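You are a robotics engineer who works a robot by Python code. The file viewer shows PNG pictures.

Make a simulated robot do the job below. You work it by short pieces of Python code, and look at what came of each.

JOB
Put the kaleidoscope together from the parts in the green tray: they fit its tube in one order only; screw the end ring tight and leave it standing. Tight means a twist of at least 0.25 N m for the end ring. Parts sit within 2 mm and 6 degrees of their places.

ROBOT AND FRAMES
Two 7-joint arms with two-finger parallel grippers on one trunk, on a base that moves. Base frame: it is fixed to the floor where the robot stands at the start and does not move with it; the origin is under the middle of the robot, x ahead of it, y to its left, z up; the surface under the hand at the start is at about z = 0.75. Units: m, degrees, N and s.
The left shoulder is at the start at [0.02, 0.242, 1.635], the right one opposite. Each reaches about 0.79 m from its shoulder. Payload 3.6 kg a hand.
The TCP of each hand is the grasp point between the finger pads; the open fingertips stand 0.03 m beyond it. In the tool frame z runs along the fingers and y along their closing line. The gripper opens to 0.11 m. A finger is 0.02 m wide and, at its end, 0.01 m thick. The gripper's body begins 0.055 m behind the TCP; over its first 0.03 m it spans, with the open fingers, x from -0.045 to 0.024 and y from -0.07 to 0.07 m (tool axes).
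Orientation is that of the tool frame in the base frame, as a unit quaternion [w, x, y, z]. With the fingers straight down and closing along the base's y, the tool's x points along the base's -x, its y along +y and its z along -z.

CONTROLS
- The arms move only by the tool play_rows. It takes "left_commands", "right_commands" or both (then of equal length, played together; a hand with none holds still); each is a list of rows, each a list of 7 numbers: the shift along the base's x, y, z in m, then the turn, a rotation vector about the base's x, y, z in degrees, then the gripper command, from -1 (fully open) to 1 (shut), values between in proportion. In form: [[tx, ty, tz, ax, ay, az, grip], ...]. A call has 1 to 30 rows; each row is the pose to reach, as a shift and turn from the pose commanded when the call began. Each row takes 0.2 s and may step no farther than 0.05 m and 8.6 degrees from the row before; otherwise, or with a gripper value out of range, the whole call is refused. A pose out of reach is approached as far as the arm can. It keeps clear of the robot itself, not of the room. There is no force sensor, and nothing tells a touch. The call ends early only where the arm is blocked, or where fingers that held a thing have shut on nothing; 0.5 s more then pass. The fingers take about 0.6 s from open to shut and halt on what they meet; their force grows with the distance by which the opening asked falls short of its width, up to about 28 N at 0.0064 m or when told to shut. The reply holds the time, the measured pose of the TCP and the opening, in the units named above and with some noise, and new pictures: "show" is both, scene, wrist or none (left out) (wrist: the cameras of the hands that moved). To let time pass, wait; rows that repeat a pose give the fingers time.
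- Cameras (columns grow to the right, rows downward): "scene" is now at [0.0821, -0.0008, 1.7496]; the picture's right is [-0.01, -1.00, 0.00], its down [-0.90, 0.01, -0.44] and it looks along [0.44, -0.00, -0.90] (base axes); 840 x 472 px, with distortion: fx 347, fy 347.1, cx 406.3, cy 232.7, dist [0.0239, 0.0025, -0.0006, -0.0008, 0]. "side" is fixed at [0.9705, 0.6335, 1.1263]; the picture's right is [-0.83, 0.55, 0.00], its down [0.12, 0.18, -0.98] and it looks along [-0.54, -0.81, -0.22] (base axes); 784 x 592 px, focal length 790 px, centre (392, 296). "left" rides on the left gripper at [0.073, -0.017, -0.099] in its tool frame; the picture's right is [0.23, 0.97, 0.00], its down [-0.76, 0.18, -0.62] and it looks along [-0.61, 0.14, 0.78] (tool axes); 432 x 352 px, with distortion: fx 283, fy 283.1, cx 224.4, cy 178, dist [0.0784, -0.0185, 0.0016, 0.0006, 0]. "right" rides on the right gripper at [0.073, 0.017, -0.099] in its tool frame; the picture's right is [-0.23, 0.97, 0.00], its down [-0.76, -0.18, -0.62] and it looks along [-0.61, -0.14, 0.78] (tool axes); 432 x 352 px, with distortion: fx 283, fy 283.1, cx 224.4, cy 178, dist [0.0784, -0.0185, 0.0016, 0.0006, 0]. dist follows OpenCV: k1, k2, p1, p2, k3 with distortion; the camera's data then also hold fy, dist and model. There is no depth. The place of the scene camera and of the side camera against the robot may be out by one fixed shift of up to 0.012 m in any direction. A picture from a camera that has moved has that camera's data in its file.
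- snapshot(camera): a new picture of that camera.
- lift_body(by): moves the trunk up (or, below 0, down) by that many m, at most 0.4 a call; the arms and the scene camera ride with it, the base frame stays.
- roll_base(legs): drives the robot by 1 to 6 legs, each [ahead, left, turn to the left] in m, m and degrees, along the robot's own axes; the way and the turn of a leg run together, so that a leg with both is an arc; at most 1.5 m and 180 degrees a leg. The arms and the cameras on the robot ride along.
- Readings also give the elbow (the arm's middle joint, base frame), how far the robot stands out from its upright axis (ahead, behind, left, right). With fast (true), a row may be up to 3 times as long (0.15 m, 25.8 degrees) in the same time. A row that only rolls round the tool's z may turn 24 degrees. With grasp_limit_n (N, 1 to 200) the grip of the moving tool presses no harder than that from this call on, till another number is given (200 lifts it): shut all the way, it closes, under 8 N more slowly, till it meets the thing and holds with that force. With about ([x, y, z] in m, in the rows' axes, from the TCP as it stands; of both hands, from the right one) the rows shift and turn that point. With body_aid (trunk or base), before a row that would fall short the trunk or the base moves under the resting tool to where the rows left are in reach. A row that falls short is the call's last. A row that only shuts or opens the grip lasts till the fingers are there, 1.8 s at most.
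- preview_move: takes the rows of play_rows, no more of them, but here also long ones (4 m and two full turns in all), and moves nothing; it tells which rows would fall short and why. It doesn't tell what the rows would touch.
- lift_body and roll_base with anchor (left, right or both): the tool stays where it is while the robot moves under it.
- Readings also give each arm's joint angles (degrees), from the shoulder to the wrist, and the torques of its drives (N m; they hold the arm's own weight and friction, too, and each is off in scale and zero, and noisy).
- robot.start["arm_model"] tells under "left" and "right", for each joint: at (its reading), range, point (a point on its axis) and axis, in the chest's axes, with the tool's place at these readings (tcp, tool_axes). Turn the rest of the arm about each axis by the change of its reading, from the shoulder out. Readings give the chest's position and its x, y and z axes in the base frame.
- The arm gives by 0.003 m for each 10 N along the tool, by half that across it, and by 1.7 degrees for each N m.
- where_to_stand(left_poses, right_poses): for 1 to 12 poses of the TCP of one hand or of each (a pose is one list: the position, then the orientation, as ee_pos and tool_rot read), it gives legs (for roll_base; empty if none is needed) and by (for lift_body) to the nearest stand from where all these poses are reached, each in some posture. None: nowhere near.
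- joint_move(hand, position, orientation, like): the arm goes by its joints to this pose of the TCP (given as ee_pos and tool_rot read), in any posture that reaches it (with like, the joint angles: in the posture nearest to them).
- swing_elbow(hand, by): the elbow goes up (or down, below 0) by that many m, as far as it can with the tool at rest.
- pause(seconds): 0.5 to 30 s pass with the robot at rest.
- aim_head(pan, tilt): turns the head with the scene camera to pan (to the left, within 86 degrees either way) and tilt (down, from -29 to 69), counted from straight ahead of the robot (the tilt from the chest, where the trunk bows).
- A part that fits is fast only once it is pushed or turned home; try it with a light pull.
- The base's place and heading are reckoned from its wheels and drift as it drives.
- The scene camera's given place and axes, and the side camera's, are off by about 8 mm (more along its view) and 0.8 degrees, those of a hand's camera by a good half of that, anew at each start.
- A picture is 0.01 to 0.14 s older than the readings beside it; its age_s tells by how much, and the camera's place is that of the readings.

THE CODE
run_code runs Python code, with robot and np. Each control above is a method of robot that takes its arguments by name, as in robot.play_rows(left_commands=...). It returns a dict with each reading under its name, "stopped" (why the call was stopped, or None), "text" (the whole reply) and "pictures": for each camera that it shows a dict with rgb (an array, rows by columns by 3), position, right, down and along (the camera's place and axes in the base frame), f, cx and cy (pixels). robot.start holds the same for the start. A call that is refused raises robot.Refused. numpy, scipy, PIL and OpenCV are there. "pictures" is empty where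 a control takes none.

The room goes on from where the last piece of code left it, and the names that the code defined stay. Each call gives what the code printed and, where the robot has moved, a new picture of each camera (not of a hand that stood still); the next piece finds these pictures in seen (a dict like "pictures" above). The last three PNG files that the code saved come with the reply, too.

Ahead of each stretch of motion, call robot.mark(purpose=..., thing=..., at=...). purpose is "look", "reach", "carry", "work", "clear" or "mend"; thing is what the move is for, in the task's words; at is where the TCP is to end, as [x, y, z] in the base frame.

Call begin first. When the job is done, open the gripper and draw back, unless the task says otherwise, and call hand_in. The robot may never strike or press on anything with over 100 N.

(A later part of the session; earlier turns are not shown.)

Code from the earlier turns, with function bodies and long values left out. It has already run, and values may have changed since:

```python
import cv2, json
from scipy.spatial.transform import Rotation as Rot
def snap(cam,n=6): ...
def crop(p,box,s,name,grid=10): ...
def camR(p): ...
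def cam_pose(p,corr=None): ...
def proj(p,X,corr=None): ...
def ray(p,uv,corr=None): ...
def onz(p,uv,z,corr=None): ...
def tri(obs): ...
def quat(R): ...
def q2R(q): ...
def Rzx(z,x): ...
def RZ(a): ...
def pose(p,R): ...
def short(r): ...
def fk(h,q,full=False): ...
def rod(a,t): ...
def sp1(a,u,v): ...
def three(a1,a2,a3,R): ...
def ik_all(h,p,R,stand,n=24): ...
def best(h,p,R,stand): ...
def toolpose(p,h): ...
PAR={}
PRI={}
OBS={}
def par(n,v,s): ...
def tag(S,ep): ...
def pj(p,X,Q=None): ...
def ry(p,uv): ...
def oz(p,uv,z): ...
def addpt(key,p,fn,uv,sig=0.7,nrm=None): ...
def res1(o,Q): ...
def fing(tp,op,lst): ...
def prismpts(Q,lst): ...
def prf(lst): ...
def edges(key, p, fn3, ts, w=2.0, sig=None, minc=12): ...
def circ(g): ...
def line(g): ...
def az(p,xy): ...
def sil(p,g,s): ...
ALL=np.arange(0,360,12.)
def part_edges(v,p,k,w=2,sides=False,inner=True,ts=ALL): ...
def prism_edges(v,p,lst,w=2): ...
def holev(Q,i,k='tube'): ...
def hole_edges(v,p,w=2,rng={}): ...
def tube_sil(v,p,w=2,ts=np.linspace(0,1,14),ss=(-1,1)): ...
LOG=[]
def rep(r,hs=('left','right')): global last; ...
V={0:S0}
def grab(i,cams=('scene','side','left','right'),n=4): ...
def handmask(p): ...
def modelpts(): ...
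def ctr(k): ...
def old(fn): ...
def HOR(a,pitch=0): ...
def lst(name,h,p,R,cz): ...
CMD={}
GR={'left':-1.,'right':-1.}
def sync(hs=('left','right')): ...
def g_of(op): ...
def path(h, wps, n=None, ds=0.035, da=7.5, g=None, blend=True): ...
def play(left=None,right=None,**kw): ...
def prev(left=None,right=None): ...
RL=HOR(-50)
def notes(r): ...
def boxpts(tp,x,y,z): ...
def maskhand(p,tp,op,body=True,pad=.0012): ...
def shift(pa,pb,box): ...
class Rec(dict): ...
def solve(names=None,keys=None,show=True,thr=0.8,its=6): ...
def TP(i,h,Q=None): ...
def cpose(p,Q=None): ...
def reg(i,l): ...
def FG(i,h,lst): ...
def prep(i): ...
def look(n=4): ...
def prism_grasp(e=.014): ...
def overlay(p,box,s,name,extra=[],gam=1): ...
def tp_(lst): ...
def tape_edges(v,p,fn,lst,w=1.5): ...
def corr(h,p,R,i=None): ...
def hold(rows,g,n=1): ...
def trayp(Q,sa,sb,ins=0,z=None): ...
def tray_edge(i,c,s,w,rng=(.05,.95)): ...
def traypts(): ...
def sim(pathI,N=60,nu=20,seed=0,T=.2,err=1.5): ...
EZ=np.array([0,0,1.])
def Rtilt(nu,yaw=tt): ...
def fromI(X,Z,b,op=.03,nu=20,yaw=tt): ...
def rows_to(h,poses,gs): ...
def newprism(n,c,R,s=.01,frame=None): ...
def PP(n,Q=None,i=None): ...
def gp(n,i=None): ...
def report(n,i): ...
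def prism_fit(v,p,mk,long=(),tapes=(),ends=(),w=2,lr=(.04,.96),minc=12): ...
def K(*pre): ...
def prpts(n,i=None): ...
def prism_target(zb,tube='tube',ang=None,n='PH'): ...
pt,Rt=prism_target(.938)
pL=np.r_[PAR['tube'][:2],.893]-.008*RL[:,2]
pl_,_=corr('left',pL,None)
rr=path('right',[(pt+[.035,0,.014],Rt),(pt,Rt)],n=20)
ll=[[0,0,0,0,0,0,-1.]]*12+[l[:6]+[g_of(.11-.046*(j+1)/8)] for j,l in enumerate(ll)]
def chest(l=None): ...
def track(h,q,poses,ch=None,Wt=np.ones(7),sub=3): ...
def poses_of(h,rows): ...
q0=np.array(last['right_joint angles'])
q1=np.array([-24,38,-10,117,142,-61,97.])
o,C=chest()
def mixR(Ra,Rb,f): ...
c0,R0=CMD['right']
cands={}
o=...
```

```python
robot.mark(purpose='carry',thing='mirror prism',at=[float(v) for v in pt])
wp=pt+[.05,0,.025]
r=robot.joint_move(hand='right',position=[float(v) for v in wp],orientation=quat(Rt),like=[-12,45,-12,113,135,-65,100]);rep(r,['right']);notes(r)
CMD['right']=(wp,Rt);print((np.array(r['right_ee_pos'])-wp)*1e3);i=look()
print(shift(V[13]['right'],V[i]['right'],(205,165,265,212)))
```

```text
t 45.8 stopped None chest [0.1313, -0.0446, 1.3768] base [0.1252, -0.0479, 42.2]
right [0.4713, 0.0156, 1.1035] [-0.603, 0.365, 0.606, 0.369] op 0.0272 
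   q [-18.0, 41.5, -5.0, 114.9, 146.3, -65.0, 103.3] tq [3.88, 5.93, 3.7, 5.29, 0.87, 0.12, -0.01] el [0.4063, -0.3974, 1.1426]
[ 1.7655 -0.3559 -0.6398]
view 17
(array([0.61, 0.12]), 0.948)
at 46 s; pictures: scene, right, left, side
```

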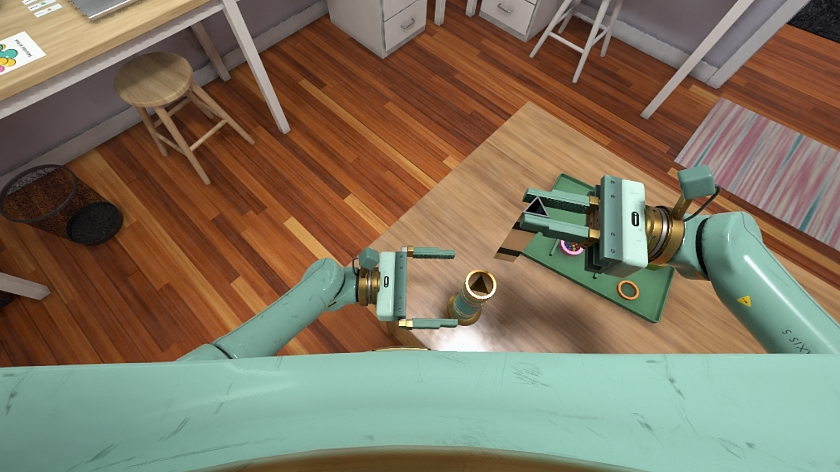

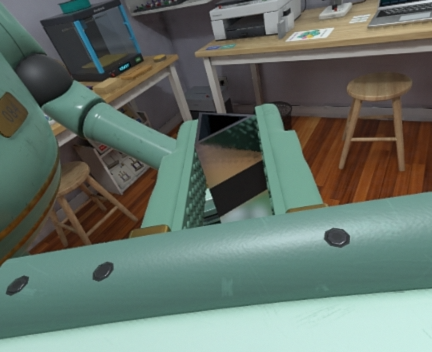

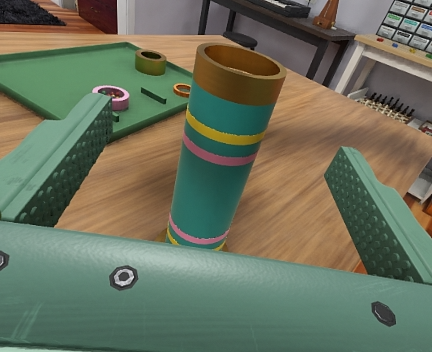

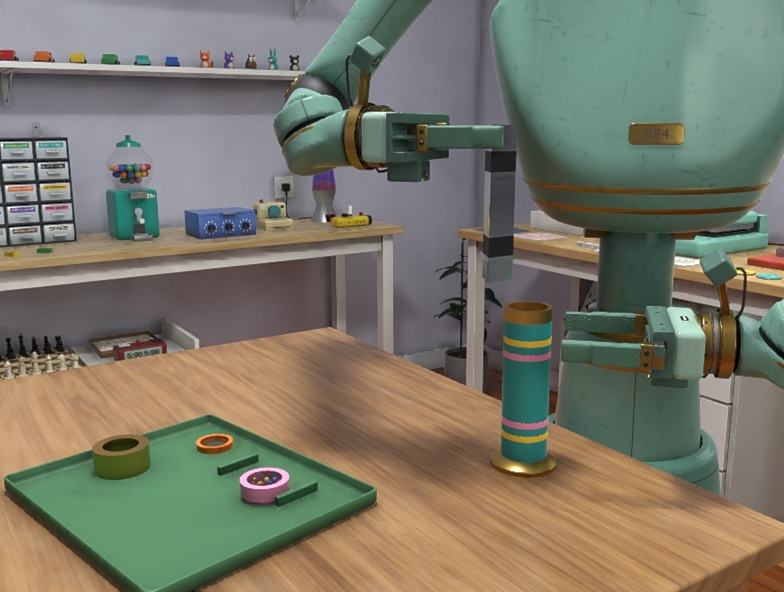

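```python
pt,Rt=prism_target(.934)
pl_,_=corr('left',pL,None,16)
ll=path('left',[(pl_,None)],n=6);ll=[l[:6]+[g_of(.11-.05*(j+1)/6)] for j,l in enumerate(ll)];ll=hold(hold(ll,g_of(.052)),g_of(.040),2)
rr=path('right',[(pt+[0,0,.014],Rt),(pt,Rt)],n=9,ds=.015)
t=robot.preview_move(left_commands=ll,right_commands=rr)['text'];print(t)
if 'every row' in t:
    robot.mark(purpose='carry',thing='mirror prism (left hand steadies the tube)',at=[float(v) for v in pt])
    play(ll,rr);i=look()
    overlay(V[i]['left'],(150,0,350,150),6,'a.png',prpts('PH',i)+modelpts()[3:4],.8)
    overlay(V[i]['side'],(470,135,590,345),5,'b.png',prpts('PH',i)+modelpts()[3:4],.8)
    overlay(V[i]['scene'],(440,220,540,320),10,'c.png',prpts('PH',i)+modelpts()[3:4],.8)
```

```text
every row is in reach
t 47.9 stopped None chest [0.1312, -0.0447, 1.3768] base [0.1252, -0.0479, 42.2]
left [0.4024, 0.0351, 0.8921] [0.3, 0.642, -0.297, 0.639] op 0.0472 
   q [10.0, -1.8, -43.0, 50.6, 136.4, -68.7, 70.7] tq [5.49, -4.61, -1.35, 5.42, 0.32, -0.39, 0.16] el [0.054, 0.1693, 1.0703]
right [0.4187, 0.0165, 1.0754] [-0.604, 0.365, 0.605, 0.369] op 0.0272 
   q [-23.5, 36.9, -8.3, 116.9, 140.7, -62.4, 97.9] tq [2.4, 5.21, 2.85, 6.11, 0.69, 0.14, 0.06] el [0.3719, -0.4049, 1.135]
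NOTE ["left joints allow a turn about the tool's z of: [40.0, -110.0]", "right joints allow a turn about the tool's z of: [100.0, -190.0]"]
   err mm [-0.1  0.8 -0.3] deg [-0.01  0.18 -0.29]
   err mm [-0.8  0.5  0.3] deg [-0.11 -0.02 -0.17]
view 18
at 48 s; pictures: scene, right, left, side, a.png, b.png, c.png
```

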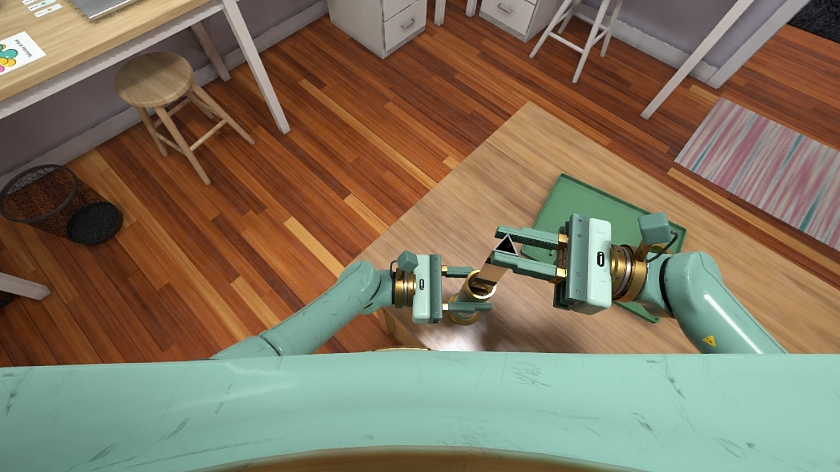

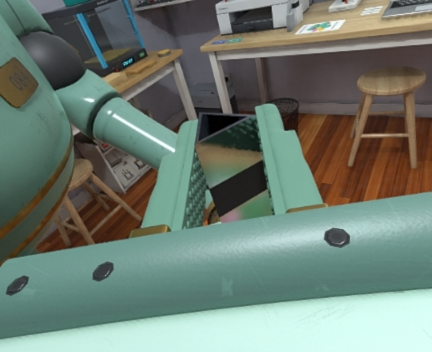

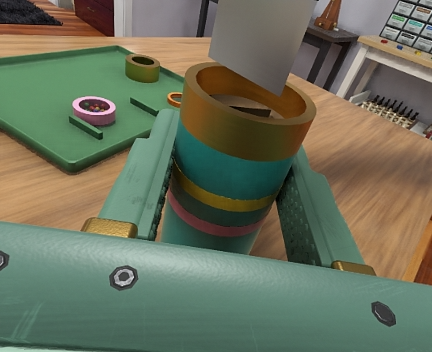

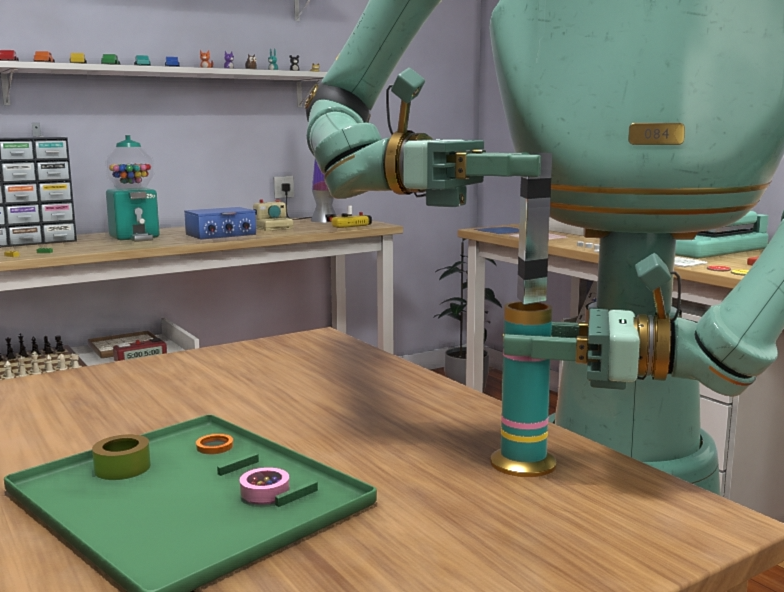

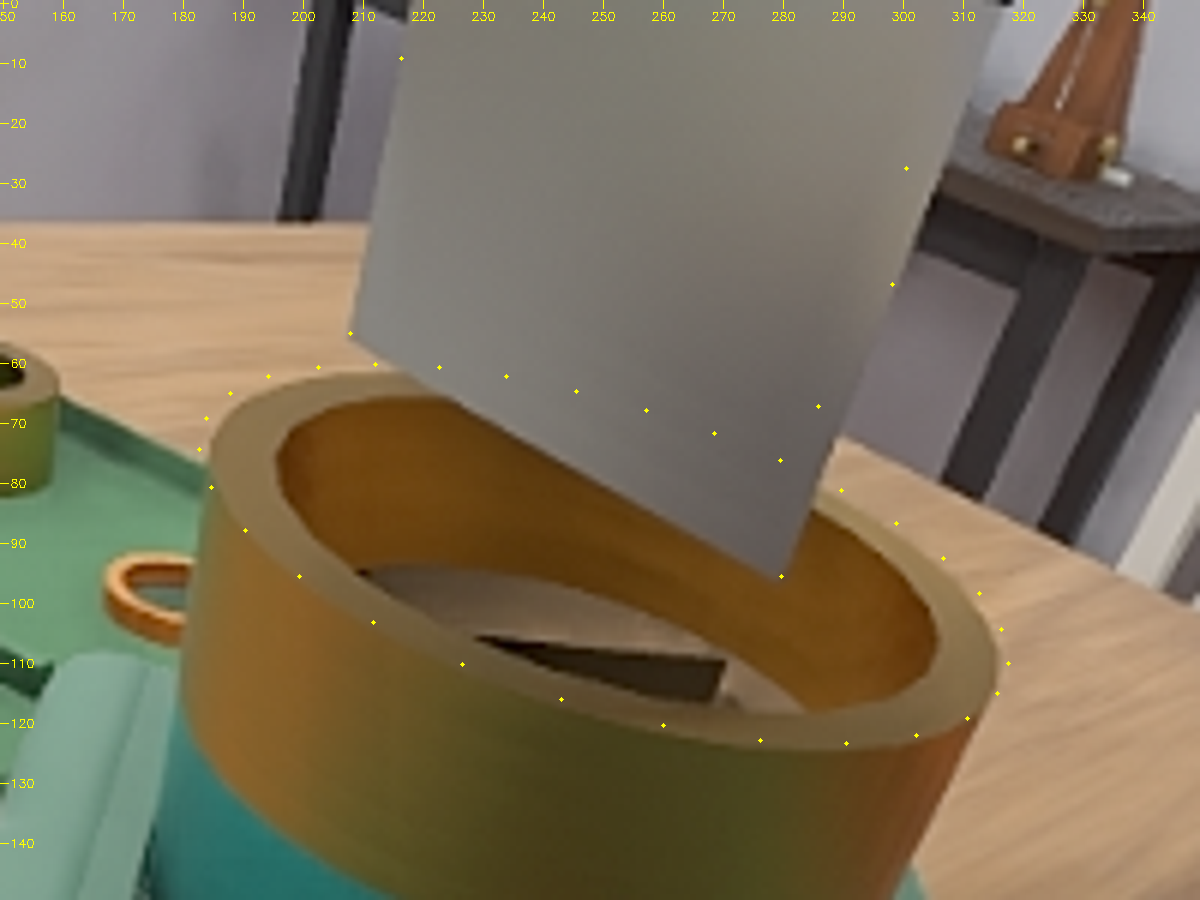

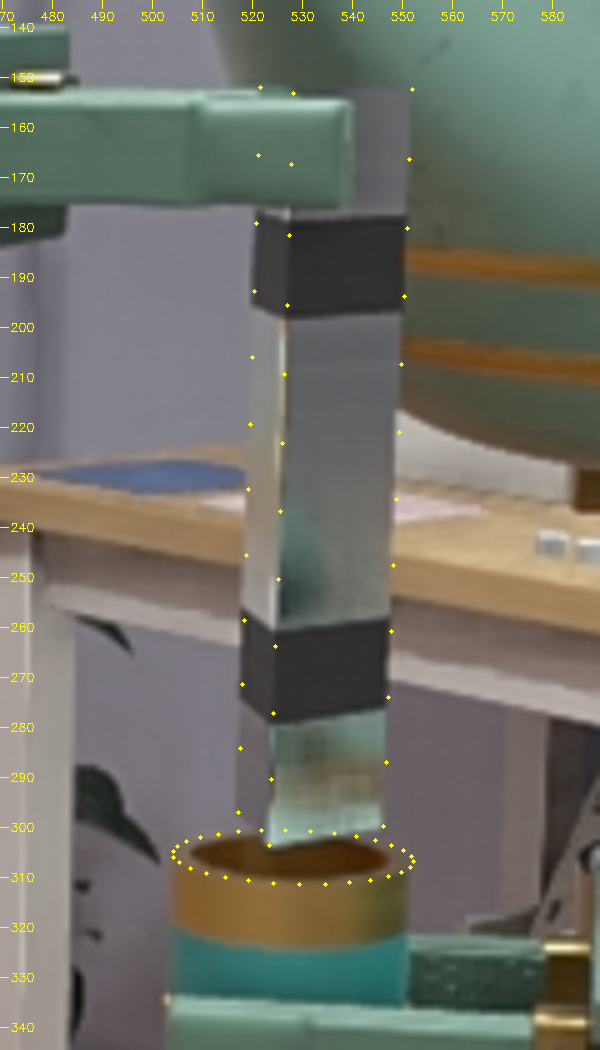

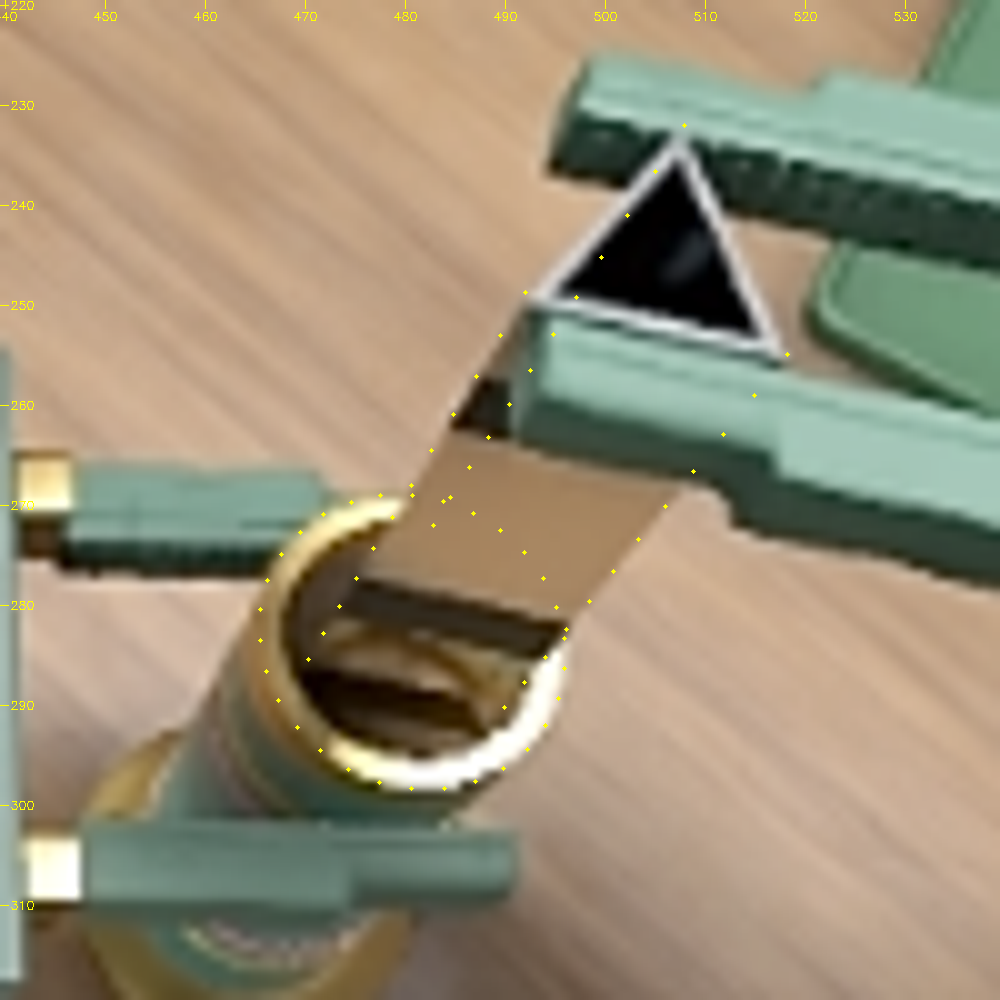

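```python
par('t2',list(PAR['tube'][:3])+[.0243,.0205],np.array([.002,.002,.0004,.002,.002]))
def tube_fit(i,k,w=2,ts=None,side=True):
    p=V[i]['left'];ts=ALL if ts is None else ts
    part_edges('%dleft'%i,p,k,w,ts=ts)
    for s in (-1,1):
        edges('%dleft%ssil%d'%(i,k,s),p,sil(p,lambda Q:(Q[k][0],Q[k][1],Q[k][2]-.001,Q[k][2]-.012,Q[k][3]),s),np.linspace(0,1,6),w)
        if side: edges('%dside%ssil%d'%(i,k,s),V[i]['side'],sil(V[i]['side'],lambda Q:(Q[k][0],Q[k][1],Q[k][2]-.003,Q[k][2]-.15,Q[k][3]),s),np.r_[0,.03,.06,.1,np.linspace(.45,.7,5),.97,1],1.5)
g18=gp('PH',18)
addpt('18pl',V[18]['left'],g18([('a',-1,2),('f',-1,2)]),[(207.6,55.9),(279.6,96.6)],.6)
addpt('18ps',V[18]['side'],g18([('a',1,1),('f',1,1),('n',1,1),('a',-1,1),('f',-1,1),('n',-1,1),('a',-1,0),('f',-1,0),('a',-1,2),('f',-1,2)]),[(526.3,198.2),(550,196.6),(519.7,195.3),(524.4,260.8),(547.4,258),(517.8,256),(523.7,279.5),(546.7,276.3),(523,304),(546,300.3)],.6)
addpt('18pc',V[18]['scene'],g18([('a',1,2),('f',1,2),('n',1,2)]),[(507.5,232.4),(492.2,249.5),(518.2,255)],.8)
addpt('18pr',V[18]['right'],g18([('n',1,2),('n',1,0),('n',1,1),('f',1,2)]),[(193.3,144.2),(208.3,188.2),(218,216.6),(199.5,110.8)],.7)
for w in (2.5,1.3):
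    tube_fit(18,'t2',w,np.arange(0,275,10))
    prism_fit('18left',V[18]['left'],g18,long='af',ends=[('af',-1,2)],w=w,lr=(.01,.12),minc=8)
    for k in ('pink','ring'): part_edges('18left',V[18]['left'],k,1.2)
    part_edges('18scene',V[18]['scene'],'t2',1.0,ts=np.arange(70,290,12))
    edges('18lefth',V[18]['left'],line(lambda Q:(holev(Q,0,'t2'),holev(Q,1,'t2'))),np.linspace(.05,.5,8),w+1)
    solve(show=['PH','t2','tube','hole','c_left','s_18_left','s_18_right'] if w<2 else False,its=3)
def prism_err(i,k='t2',n='PH'):
    c,R=PP(n,None,i);L=PAR['prism'][3];print('bottom',((c-R[:,1]*L/2-PAR[k][:3])*1e3).round(2),'top',((c+R[:,1]*L/2-PAR[k][:3])*1e3).round(2),'yaw',np.degrees(np.arctan2(R[1,2],R[0,2])-PAR['hole'][2])-120)
prism_err(18)
overlay(V[18]['left'],(150,0,350,150),6,'a.png',[np.array([holev(PAR,j,'t2') for j in range(3)])],.8)
```

```text
c_left [-0.0014 -0.0028  0.0045 -0.0026 -0.0025 -0.0022] +- [0.3 0.3 0.4 1.1 1.3 1.4]
tube [0.4077 0.0291 0.9281 0.025  0.0208] +- [0.3 0.3 0.2 0.1 0.1]
hole [ 0.012   0.0199 -1.6223] +- [0.1 0.1 6.7]
PH [-0.0644 -0.0047  0.0167 -0.0053 -0.0026  0.0057] +- [0.3 0.2 0.4 4.8 3.4 2.5]
s_18_left [ 0.0004 -0.0001  0.0004 -0.0011 -0.0011  0.0007] +- [0.3 0.4 0.3 1.4 1.2 1.4]
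s_18_right [ 0.0001 -0.0001 -0.      0.0007 -0.0006  0.0006] +- [0.4 0.4 0.4 1.9 1.9 2. ]
t2 [0.408  0.029  0.928  0.0246 0.0207] +- [0.3 0.4 0.2 0.1 0.1]
{'10righttrayfar': 1.07}
bottom [-0.66  0.4   6.27] top [ -0.8    0.43 159.59] yaw 0.15410764187133452
at 48 s; pictures: a.png
```

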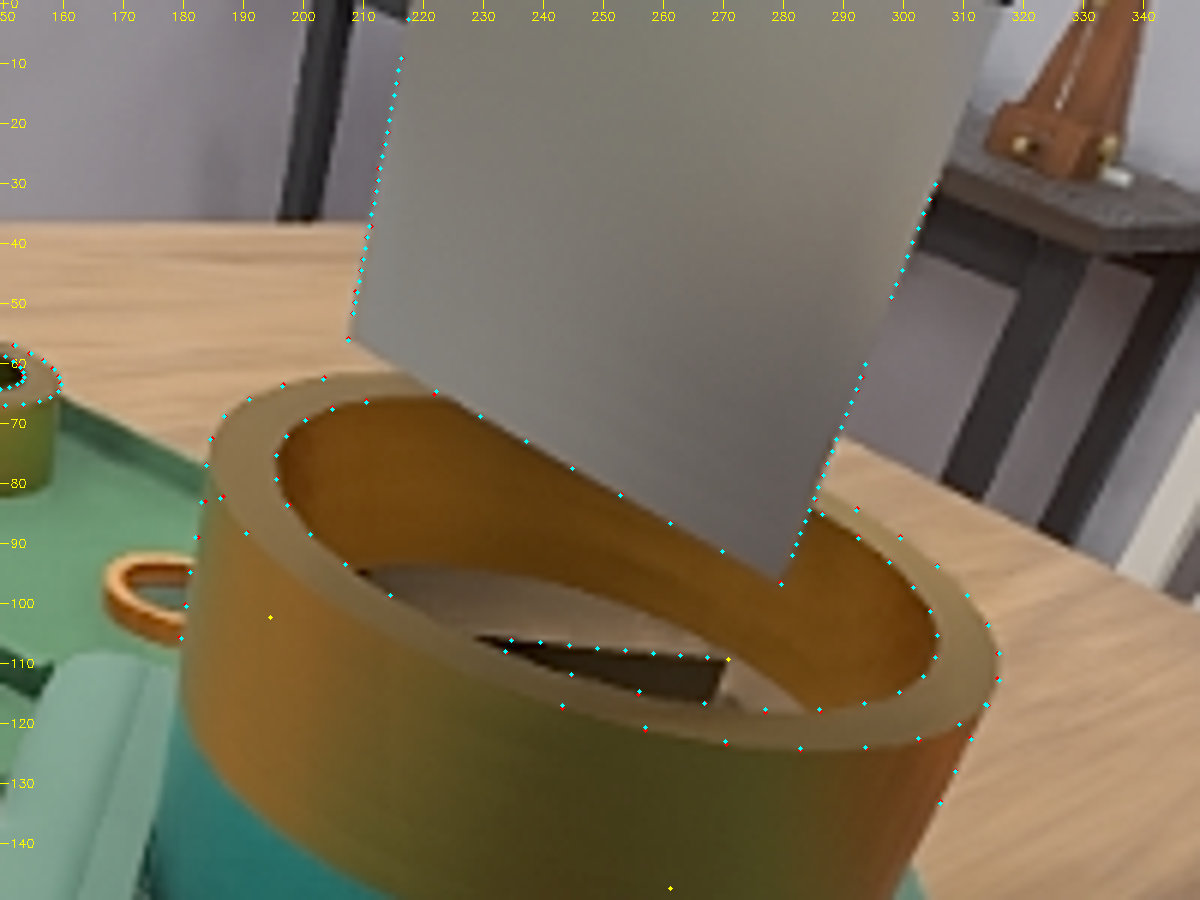

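```python
def rel(h,lst,g=None): return [[float(v)*1e-3 for v in d]+[0.,0.,0.,GR[h] if g is None else g] for d in lst]
robot.mark(purpose='carry',thing='mirror prism',at=[0.4195,0.016,0.940])
play(right=rel('right',[(.5,-.3,-4),(.66,-.4,-11),(.66,-.4,-16)]));i=look()
def prism_check(i,sg=-1,js=(0,),lr=(.1,.2)):
    g=gp('PH',i);PRI['s_%d_right'%i][1][:3]=.001
    addpt('%dpr'%i,V[i]['right'],g([('n',1,2),('n',1,0),('n',1,1),('f',1,2)]),OBS['18pr'][2]+shift(V[18]['right'],V[i]['right'],(205,165,265,212))[0],.7)
    for w in (4,1.5):
        tube_fit(i,'t2',min(w,2.5),np.arange(40,240,8))
        prism_fit('%dleft'%i,V[i]['left'],g,long='af',tapes=[('af',sg,j) for j in js],w=w,lr=lr,minc=8)
        for k in 'fn':
            for s in (-1,1):
                if (g([(k,s,0),(k,s,1)])(PAR)[:,2]>.933).all(): edges('%dsideE%s%d'%(i,k,s),V[i]['side'],line(g([(k,s,0),(k,s,1)])),np.linspace(.15,.85,6),1.8)
        solve(['s_%d_left'%i,'s_%d_right'%i],K('%dleft'%i,'%dside'%i),show=False)
    prism_err(i);print('slip px',shift(V[18]['right'],V[i]['right'],(205,165,265,212)))
    overlay(V[i]['left'],(150,0,350,150),6,'a.png',[],.8)
prism_check(i,lr=(.08,.22))
```

```text
t 48.9 stopped None chest [0.1311, -0.0447, 1.3768] base [0.1252, -0.0479, 42.2]
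right [0.4224, 0.0161, 1.0583] [-0.604, 0.365, 0.606, 0.368] op 0.0272 
   q [-22.8, 35.6, -9.2, 113.4, 141.6, -64.3, 95.8] tq [2.28, 5.01, 2.6, 6.11, 0.69, 0.17, 0.06] el [0.3689, -0.3981, 1.1337]
NOTE ["right joints allow a turn about the tool's z of: [100.0, -190.0]"]
   err mm [ 2.2  0.5 -0.8] deg [-0.22 -0.04 -0.05]
view 19
bottom [  2.28   1.26 -10.39] top [  2.01   1.79 142.93] yaw 0.21385895689472534
slip px (array([ 0.02, -0.06]), 0.901)
at 49 s; pictures: scene, right, side, a.png
```

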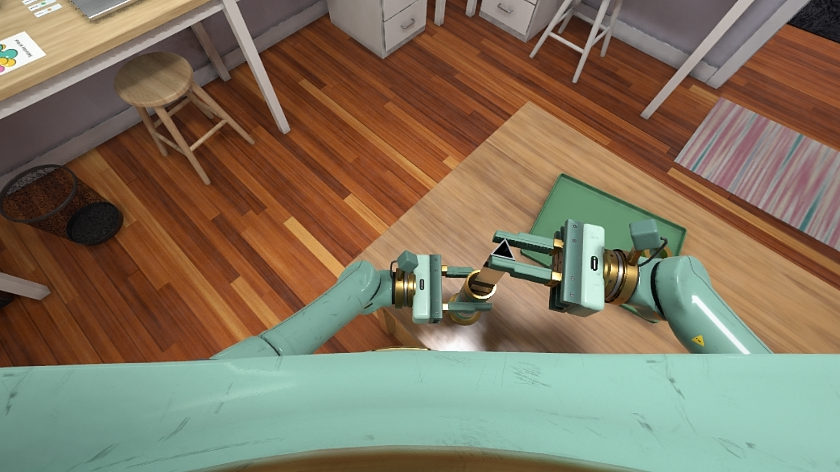

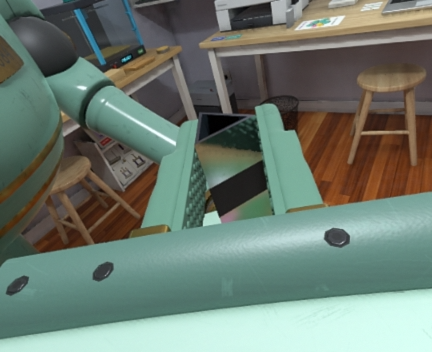

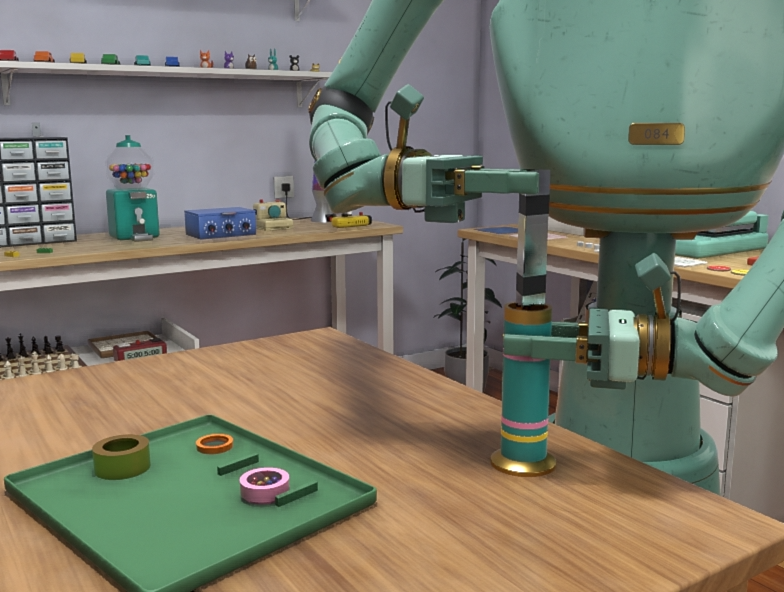

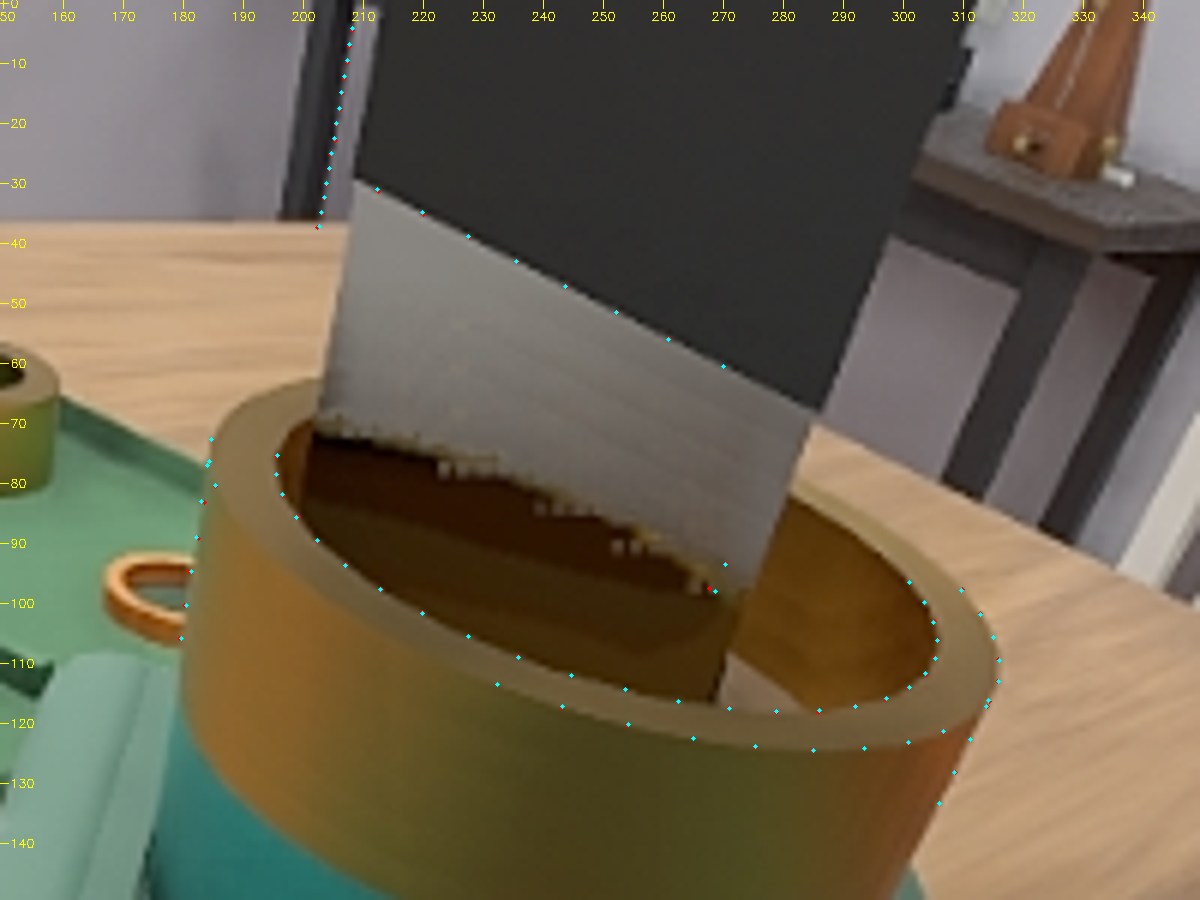

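```python
for k in K('19leftL','19leftT','19sideE'): OBS.pop(k)
addpt('19leftpts',V[19]['left'],gp('PH',19)([('a',-1,0),('f',-1,0)]),[(208.4,28.9),(285.6,68.0)],.6)
V[19]['T']['right']=(TP(18,'right')[0]+[.00066,-.0004,-.016],V[19]['T']['right'][1]);PAR['s_19_right'][:]=0
solve(['s_19_left','s_19_right'],K('19left','19side'),show=['s_19_right']);prism_err(19)
def prism_check(i,sg=-1,js=(0,),lr=(.1,.2),ws=(2,1.3)):
    g=gp('PH',i);PRI['s_%d_right'%i][1][:3]=.001
    for w in ws:
        tube_fit(i,'t2',min(w,2.5),np.arange(40,240,8))
        prism_fit('%dleft'%i,V[i]['left'],g,long='af',tapes=[('af',sg,j) for j in js],w=w,lr=lr,minc=8)
        for k in 'fn':
            for s in (-1,1):
                if (g([(k,s,0),(k,s,1)])(PAR)[:,2]>.933).all(): edges('%dsideE%s%d'%(i,k,s),V[i]['side'],line(g([(k,s,0),(k,s,1)])),np.linspace(.15,.85,6),1.8)
        solve(['s_%d_left'%i,'s_%d_right'%i],K('%dleft'%i,'%dside'%i),show=False)
    prism_err(i);print('slip px',shift(V[18]['right'],V[i]['right'],(205,165,265,212)))
    overlay(V[i]['left'],(150,0,350,150),6,'a.png',[],.8)
prism_check(19,lr=(.08,.22));overlay(V[19]['side'],(480,150,580,330),6,'b.png',[],.8)
```

```text
s_19_right [ 0.0008  0.001  -0.0007  0.0004 -0.0003  0.    ] +- [0.4 0.6 0.2 2.  1.9 2. ]
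{}
bottom [  0.79   0.73 -10.5 ] top [  0.63   1.09 142.82] yaw 0.22943946415686867
bottom [  0.98   0.19 -10.75] top [  0.76   0.67 142.57] yaw 0.34808646033950197
slip px (array([ 0.02, -0.06]), 0.901)
at 49 s; pictures: a.png, b.png
```

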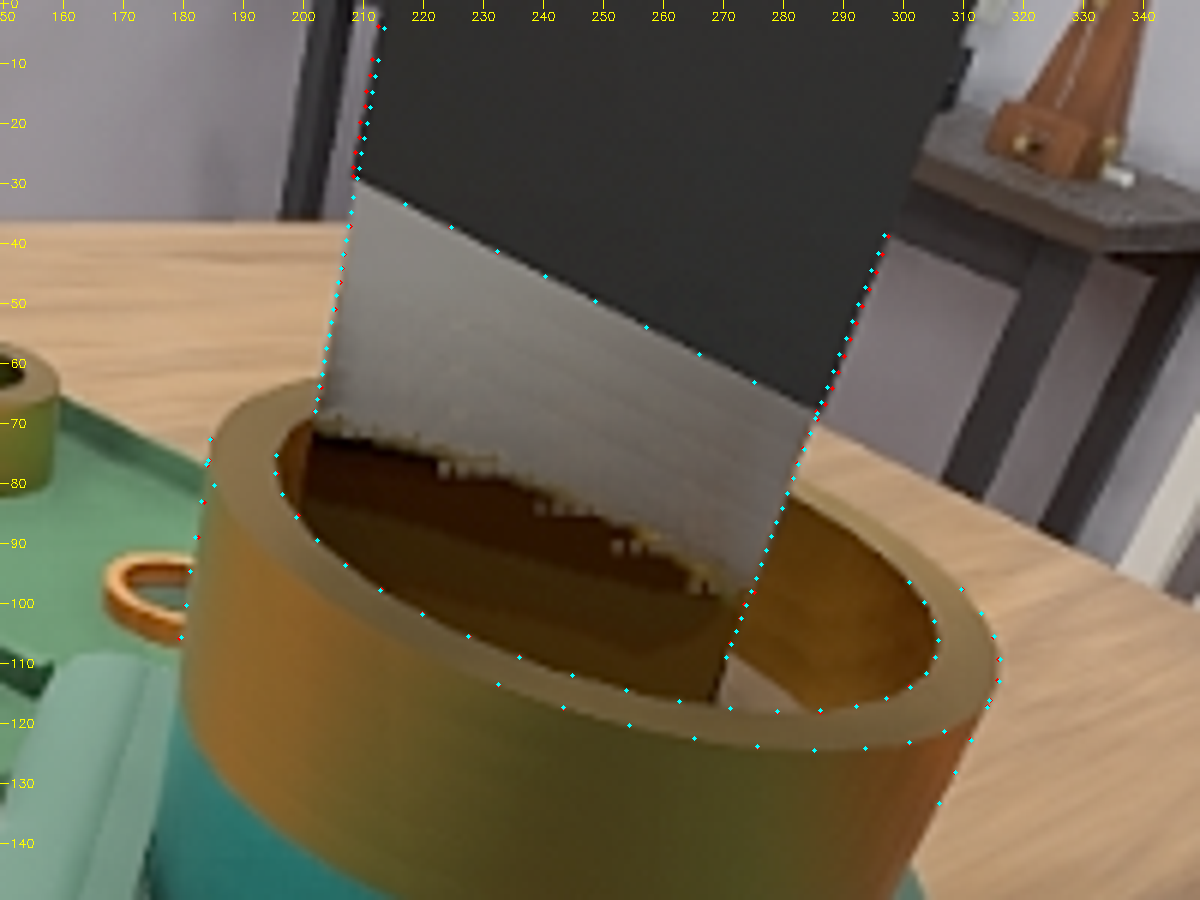

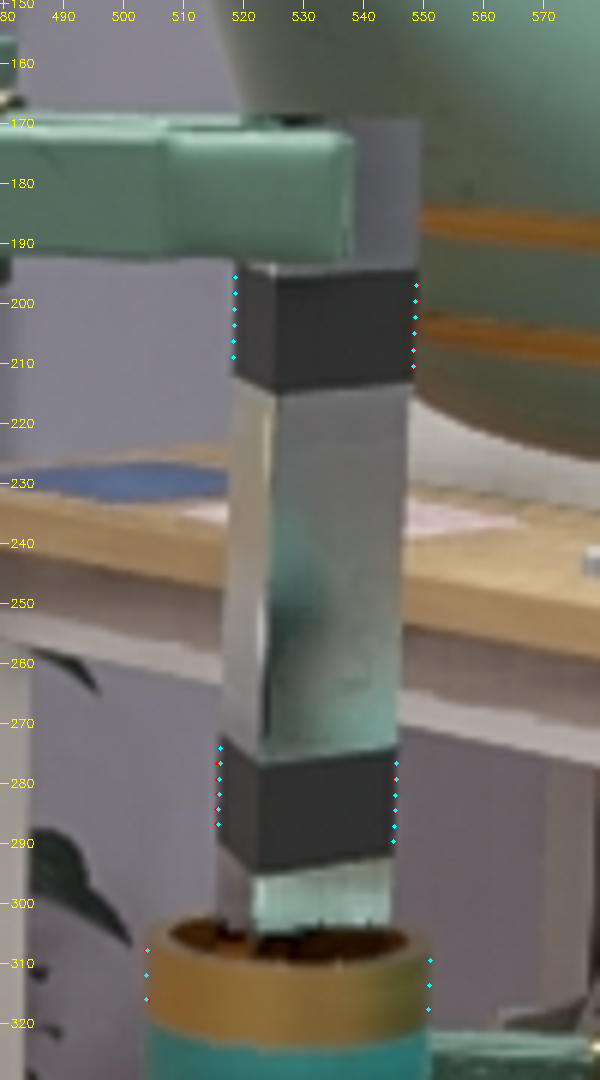

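```python
def look_pred(d,h='right'):
    j=max(V);T0=TP(j,h)[0];i=look();V[i]['T'][h]=(T0+np.array(d)*1e-3,V[i]['T'][h][1]);V[i]['T']['left']=TP(j,'left');prep(i);return i
play(right=rel('right',[(-.6,-.2,0),(-.6,-.2,-1.5),(-.6,-.2,-4)]));i=look_pred((-.6,-.2,-4))
prism_check(i,lr=(.1,.24),ws=(2.5,2,1.3))
```

```text
t 49.9 stopped None chest [0.1312, -0.0447, 1.3768] base [0.1252, -0.0479, 42.2]
right [0.4184, 0.0158, 1.0568] [-0.604, 0.366, 0.605, 0.369] op 0.0272 
   q [-22.8, 35.3, -9.4, 112.9, 141.7, -64.6, 95.3] tq [1.49, 5.28, 2.76, 6.12, 0.71, 0.14, -0.01] el [0.3662, -0.3938, 1.1289]
NOTE ["right joints allow a turn about the tool's z of: [100.0, -190.0]"]
   err mm [-1.2  0.4  1.7] deg [-0.18  0.03 -0.23]
view 20
bottom [ -0.32   0.27 -13.93] top [ -0.3    0.66 139.39] yaw 0.20777435585033288
slip px (array([ 0.39, -0.41]), 0.873)
at 50 s; pictures: scene, right, side, a.png
```

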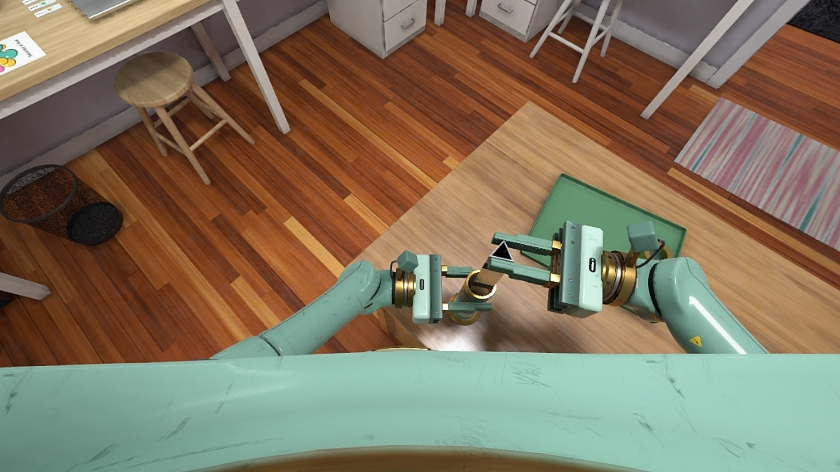

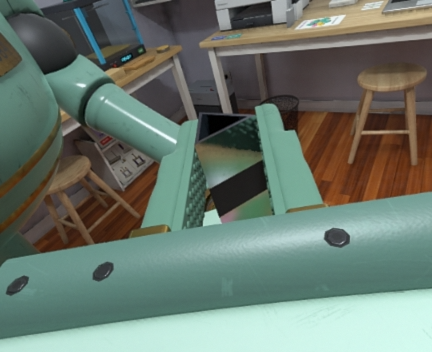

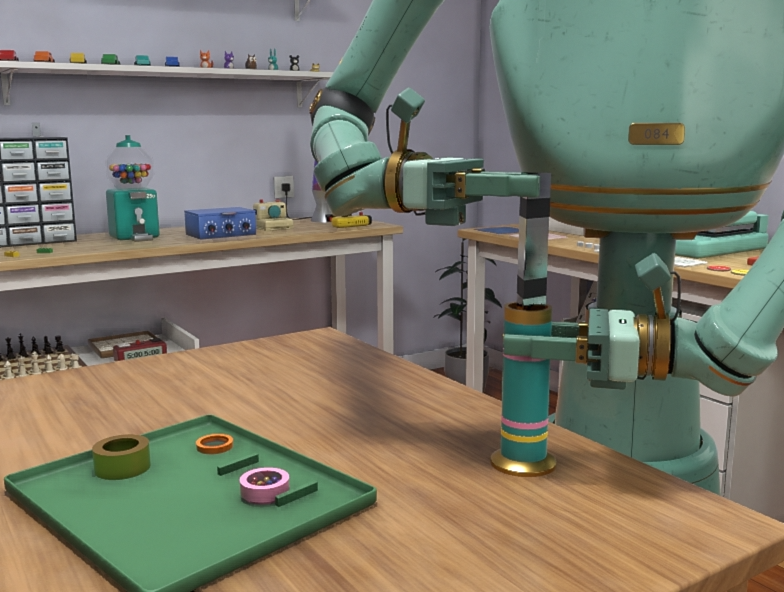

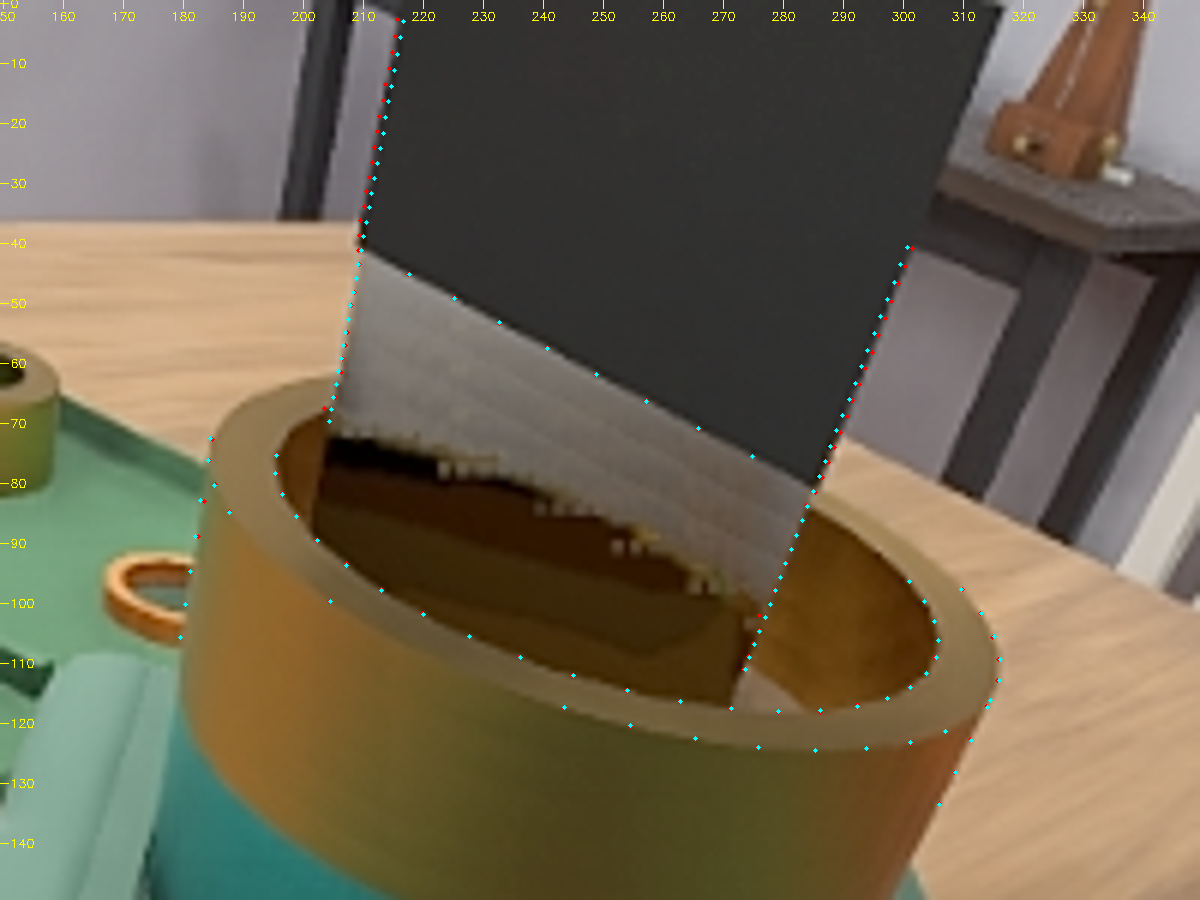

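```python
tq0=np.array(last['right_joint torques'])
play(right=rel('right',[(.1,-.2,-z) for z in (3,9,16,22)]))
d=np.array(last['right_joint torques'])-tq0;print(d)
if abs(d[4:]).max()<.35:
    play(right=rel('right',[(0,0,-z) for z in (5,15,27,39,51,63,74,83,89,92.5)]))
i=look();print(shift(V[18]['right'],V[i]['right'],(205,165,265,212)))
overlay(V[i]['side'],(440,260,600,390),7,'a.png',[],.8)
```

```text
t 51.1 stopped None chest [0.1311, -0.0447, 1.3768] base [0.1252, -0.0479, 42.2]
right [0.4216, 0.0152, 1.0328] [-0.604, 0.366, 0.604, 0.369] op 0.0272 
   q [-21.7, 33.6, -10.6, 107.9, 143.0, -67.2, 92.4] tq [2.07, 5.36, 2.74, 6.17, 0.69, 0.14, 0.03] el [0.3621, -0.3885, 1.1241]
NOTE ["right joints allow a turn about the tool's z of: [100.0, -180.0]"]
   err mm [ 1.9  0.  -0.3] deg [-0.14  0.1  -0.28]
[ 0.58  0.08 -0.02  0.05 -0.02  0.    0.04]
t 53.4 stopped None chest [0.1304, -0.0447, 1.377] base [0.1252, -0.0479, 42.2]
right [0.4186, 0.015, 0.9402] [-0.604, 0.365, 0.605, 0.369] op 0.0272 
   q [-15.2, 25.5, -13.8, 84.8, 147.2, -79.2, 82.2] tq [2.44, 4.31, 1.63, 5.39, 0.52, -0.13, 0.07] el [0.3506, -0.3421, 1.0935]
NOTE ["right joints allow a turn about the tool's z of: [100.0, -180.0]"]
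   err mm [-1.1 -0.2 -0.4] deg [-0.11 -0.02 -0.17]
view 21
(array([-26.27,   6.52]), 0.472)
at 53 s; pictures: scene, right, side, a.png
```

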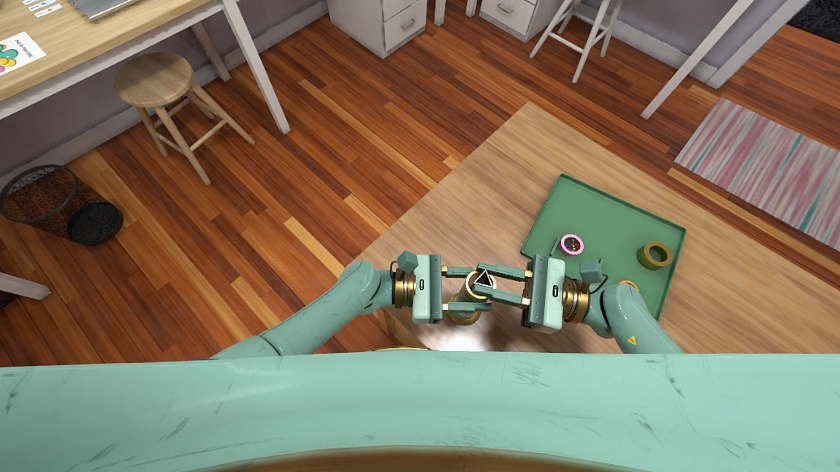

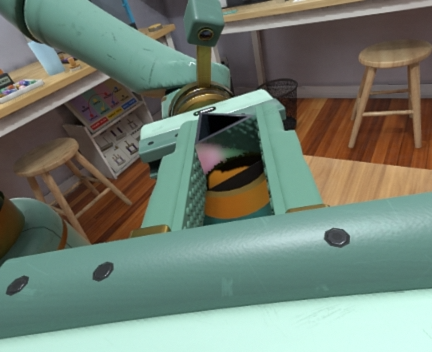

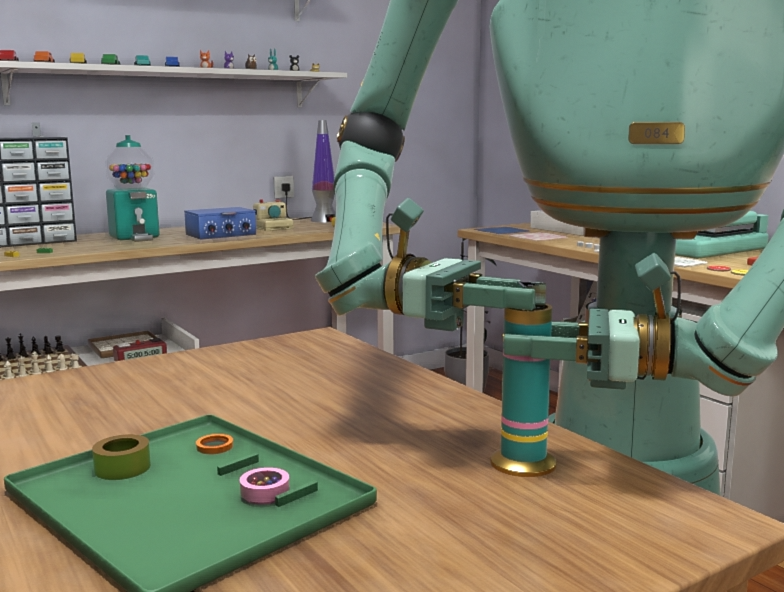

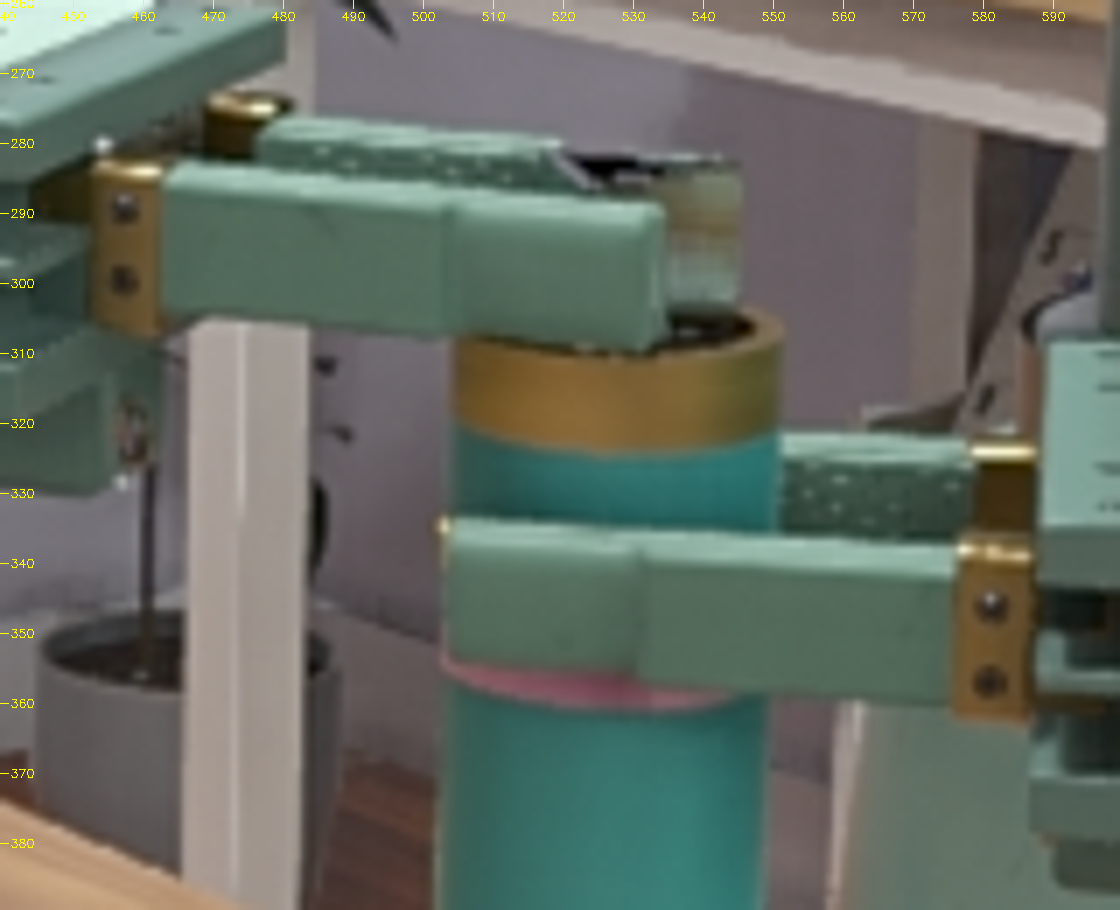

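```python
zt_=CMD['right'][1][:,2]
robot.mark(purpose='clear',thing='mirror prism',at=[float(v) for v in CMD['right'][0]-zt_*.025+[0,0,.02]])
rr=rel('right',[(0,0,0)],g_of(.032))+rel('right',[(0,0,1)],g_of(.04))+rel('right',[-zt_*8+[0,0,8],-zt_*19+[0,0,16],-zt_*25+[0,0,20]],g_of(.056))
play(right=rr);i=look()
overlay(V[i]['left'],(150,0,350,150),6,'a.png',[],.7)
overlay(V[i]['right'],(150,90,310,230),7,'b.png',[],.7)
overlay(V[i]['scene'],(455,260,505,310),18,'c.png',[],.8)
```

```text
t 55.2 stopped None chest [0.1305, -0.0448, 1.377] base [0.1252, -0.0479, 42.2]
right [0.4315, -0.0062, 0.9605] [-0.605, 0.364, 0.606, 0.367] op 0.0562 
   q [-18.1, 29.7, -11.6, 89.4, 150.0, -79.6, 84.1] tq [2.19, 4.75, 2.39, 4.87, 0.81, -0.17, 0.01] el [0.3574, -0.3664, 1.1098]
NOTE ["right joints allow a turn about the tool's z of: [100.0, -190.0]"]
   err mm [ 0.2  0.8 -0.1] deg [-0.18  0.02  0.13]
view 22
at 55 s; pictures: scene, right, side, a.png, b.png, c.png
```

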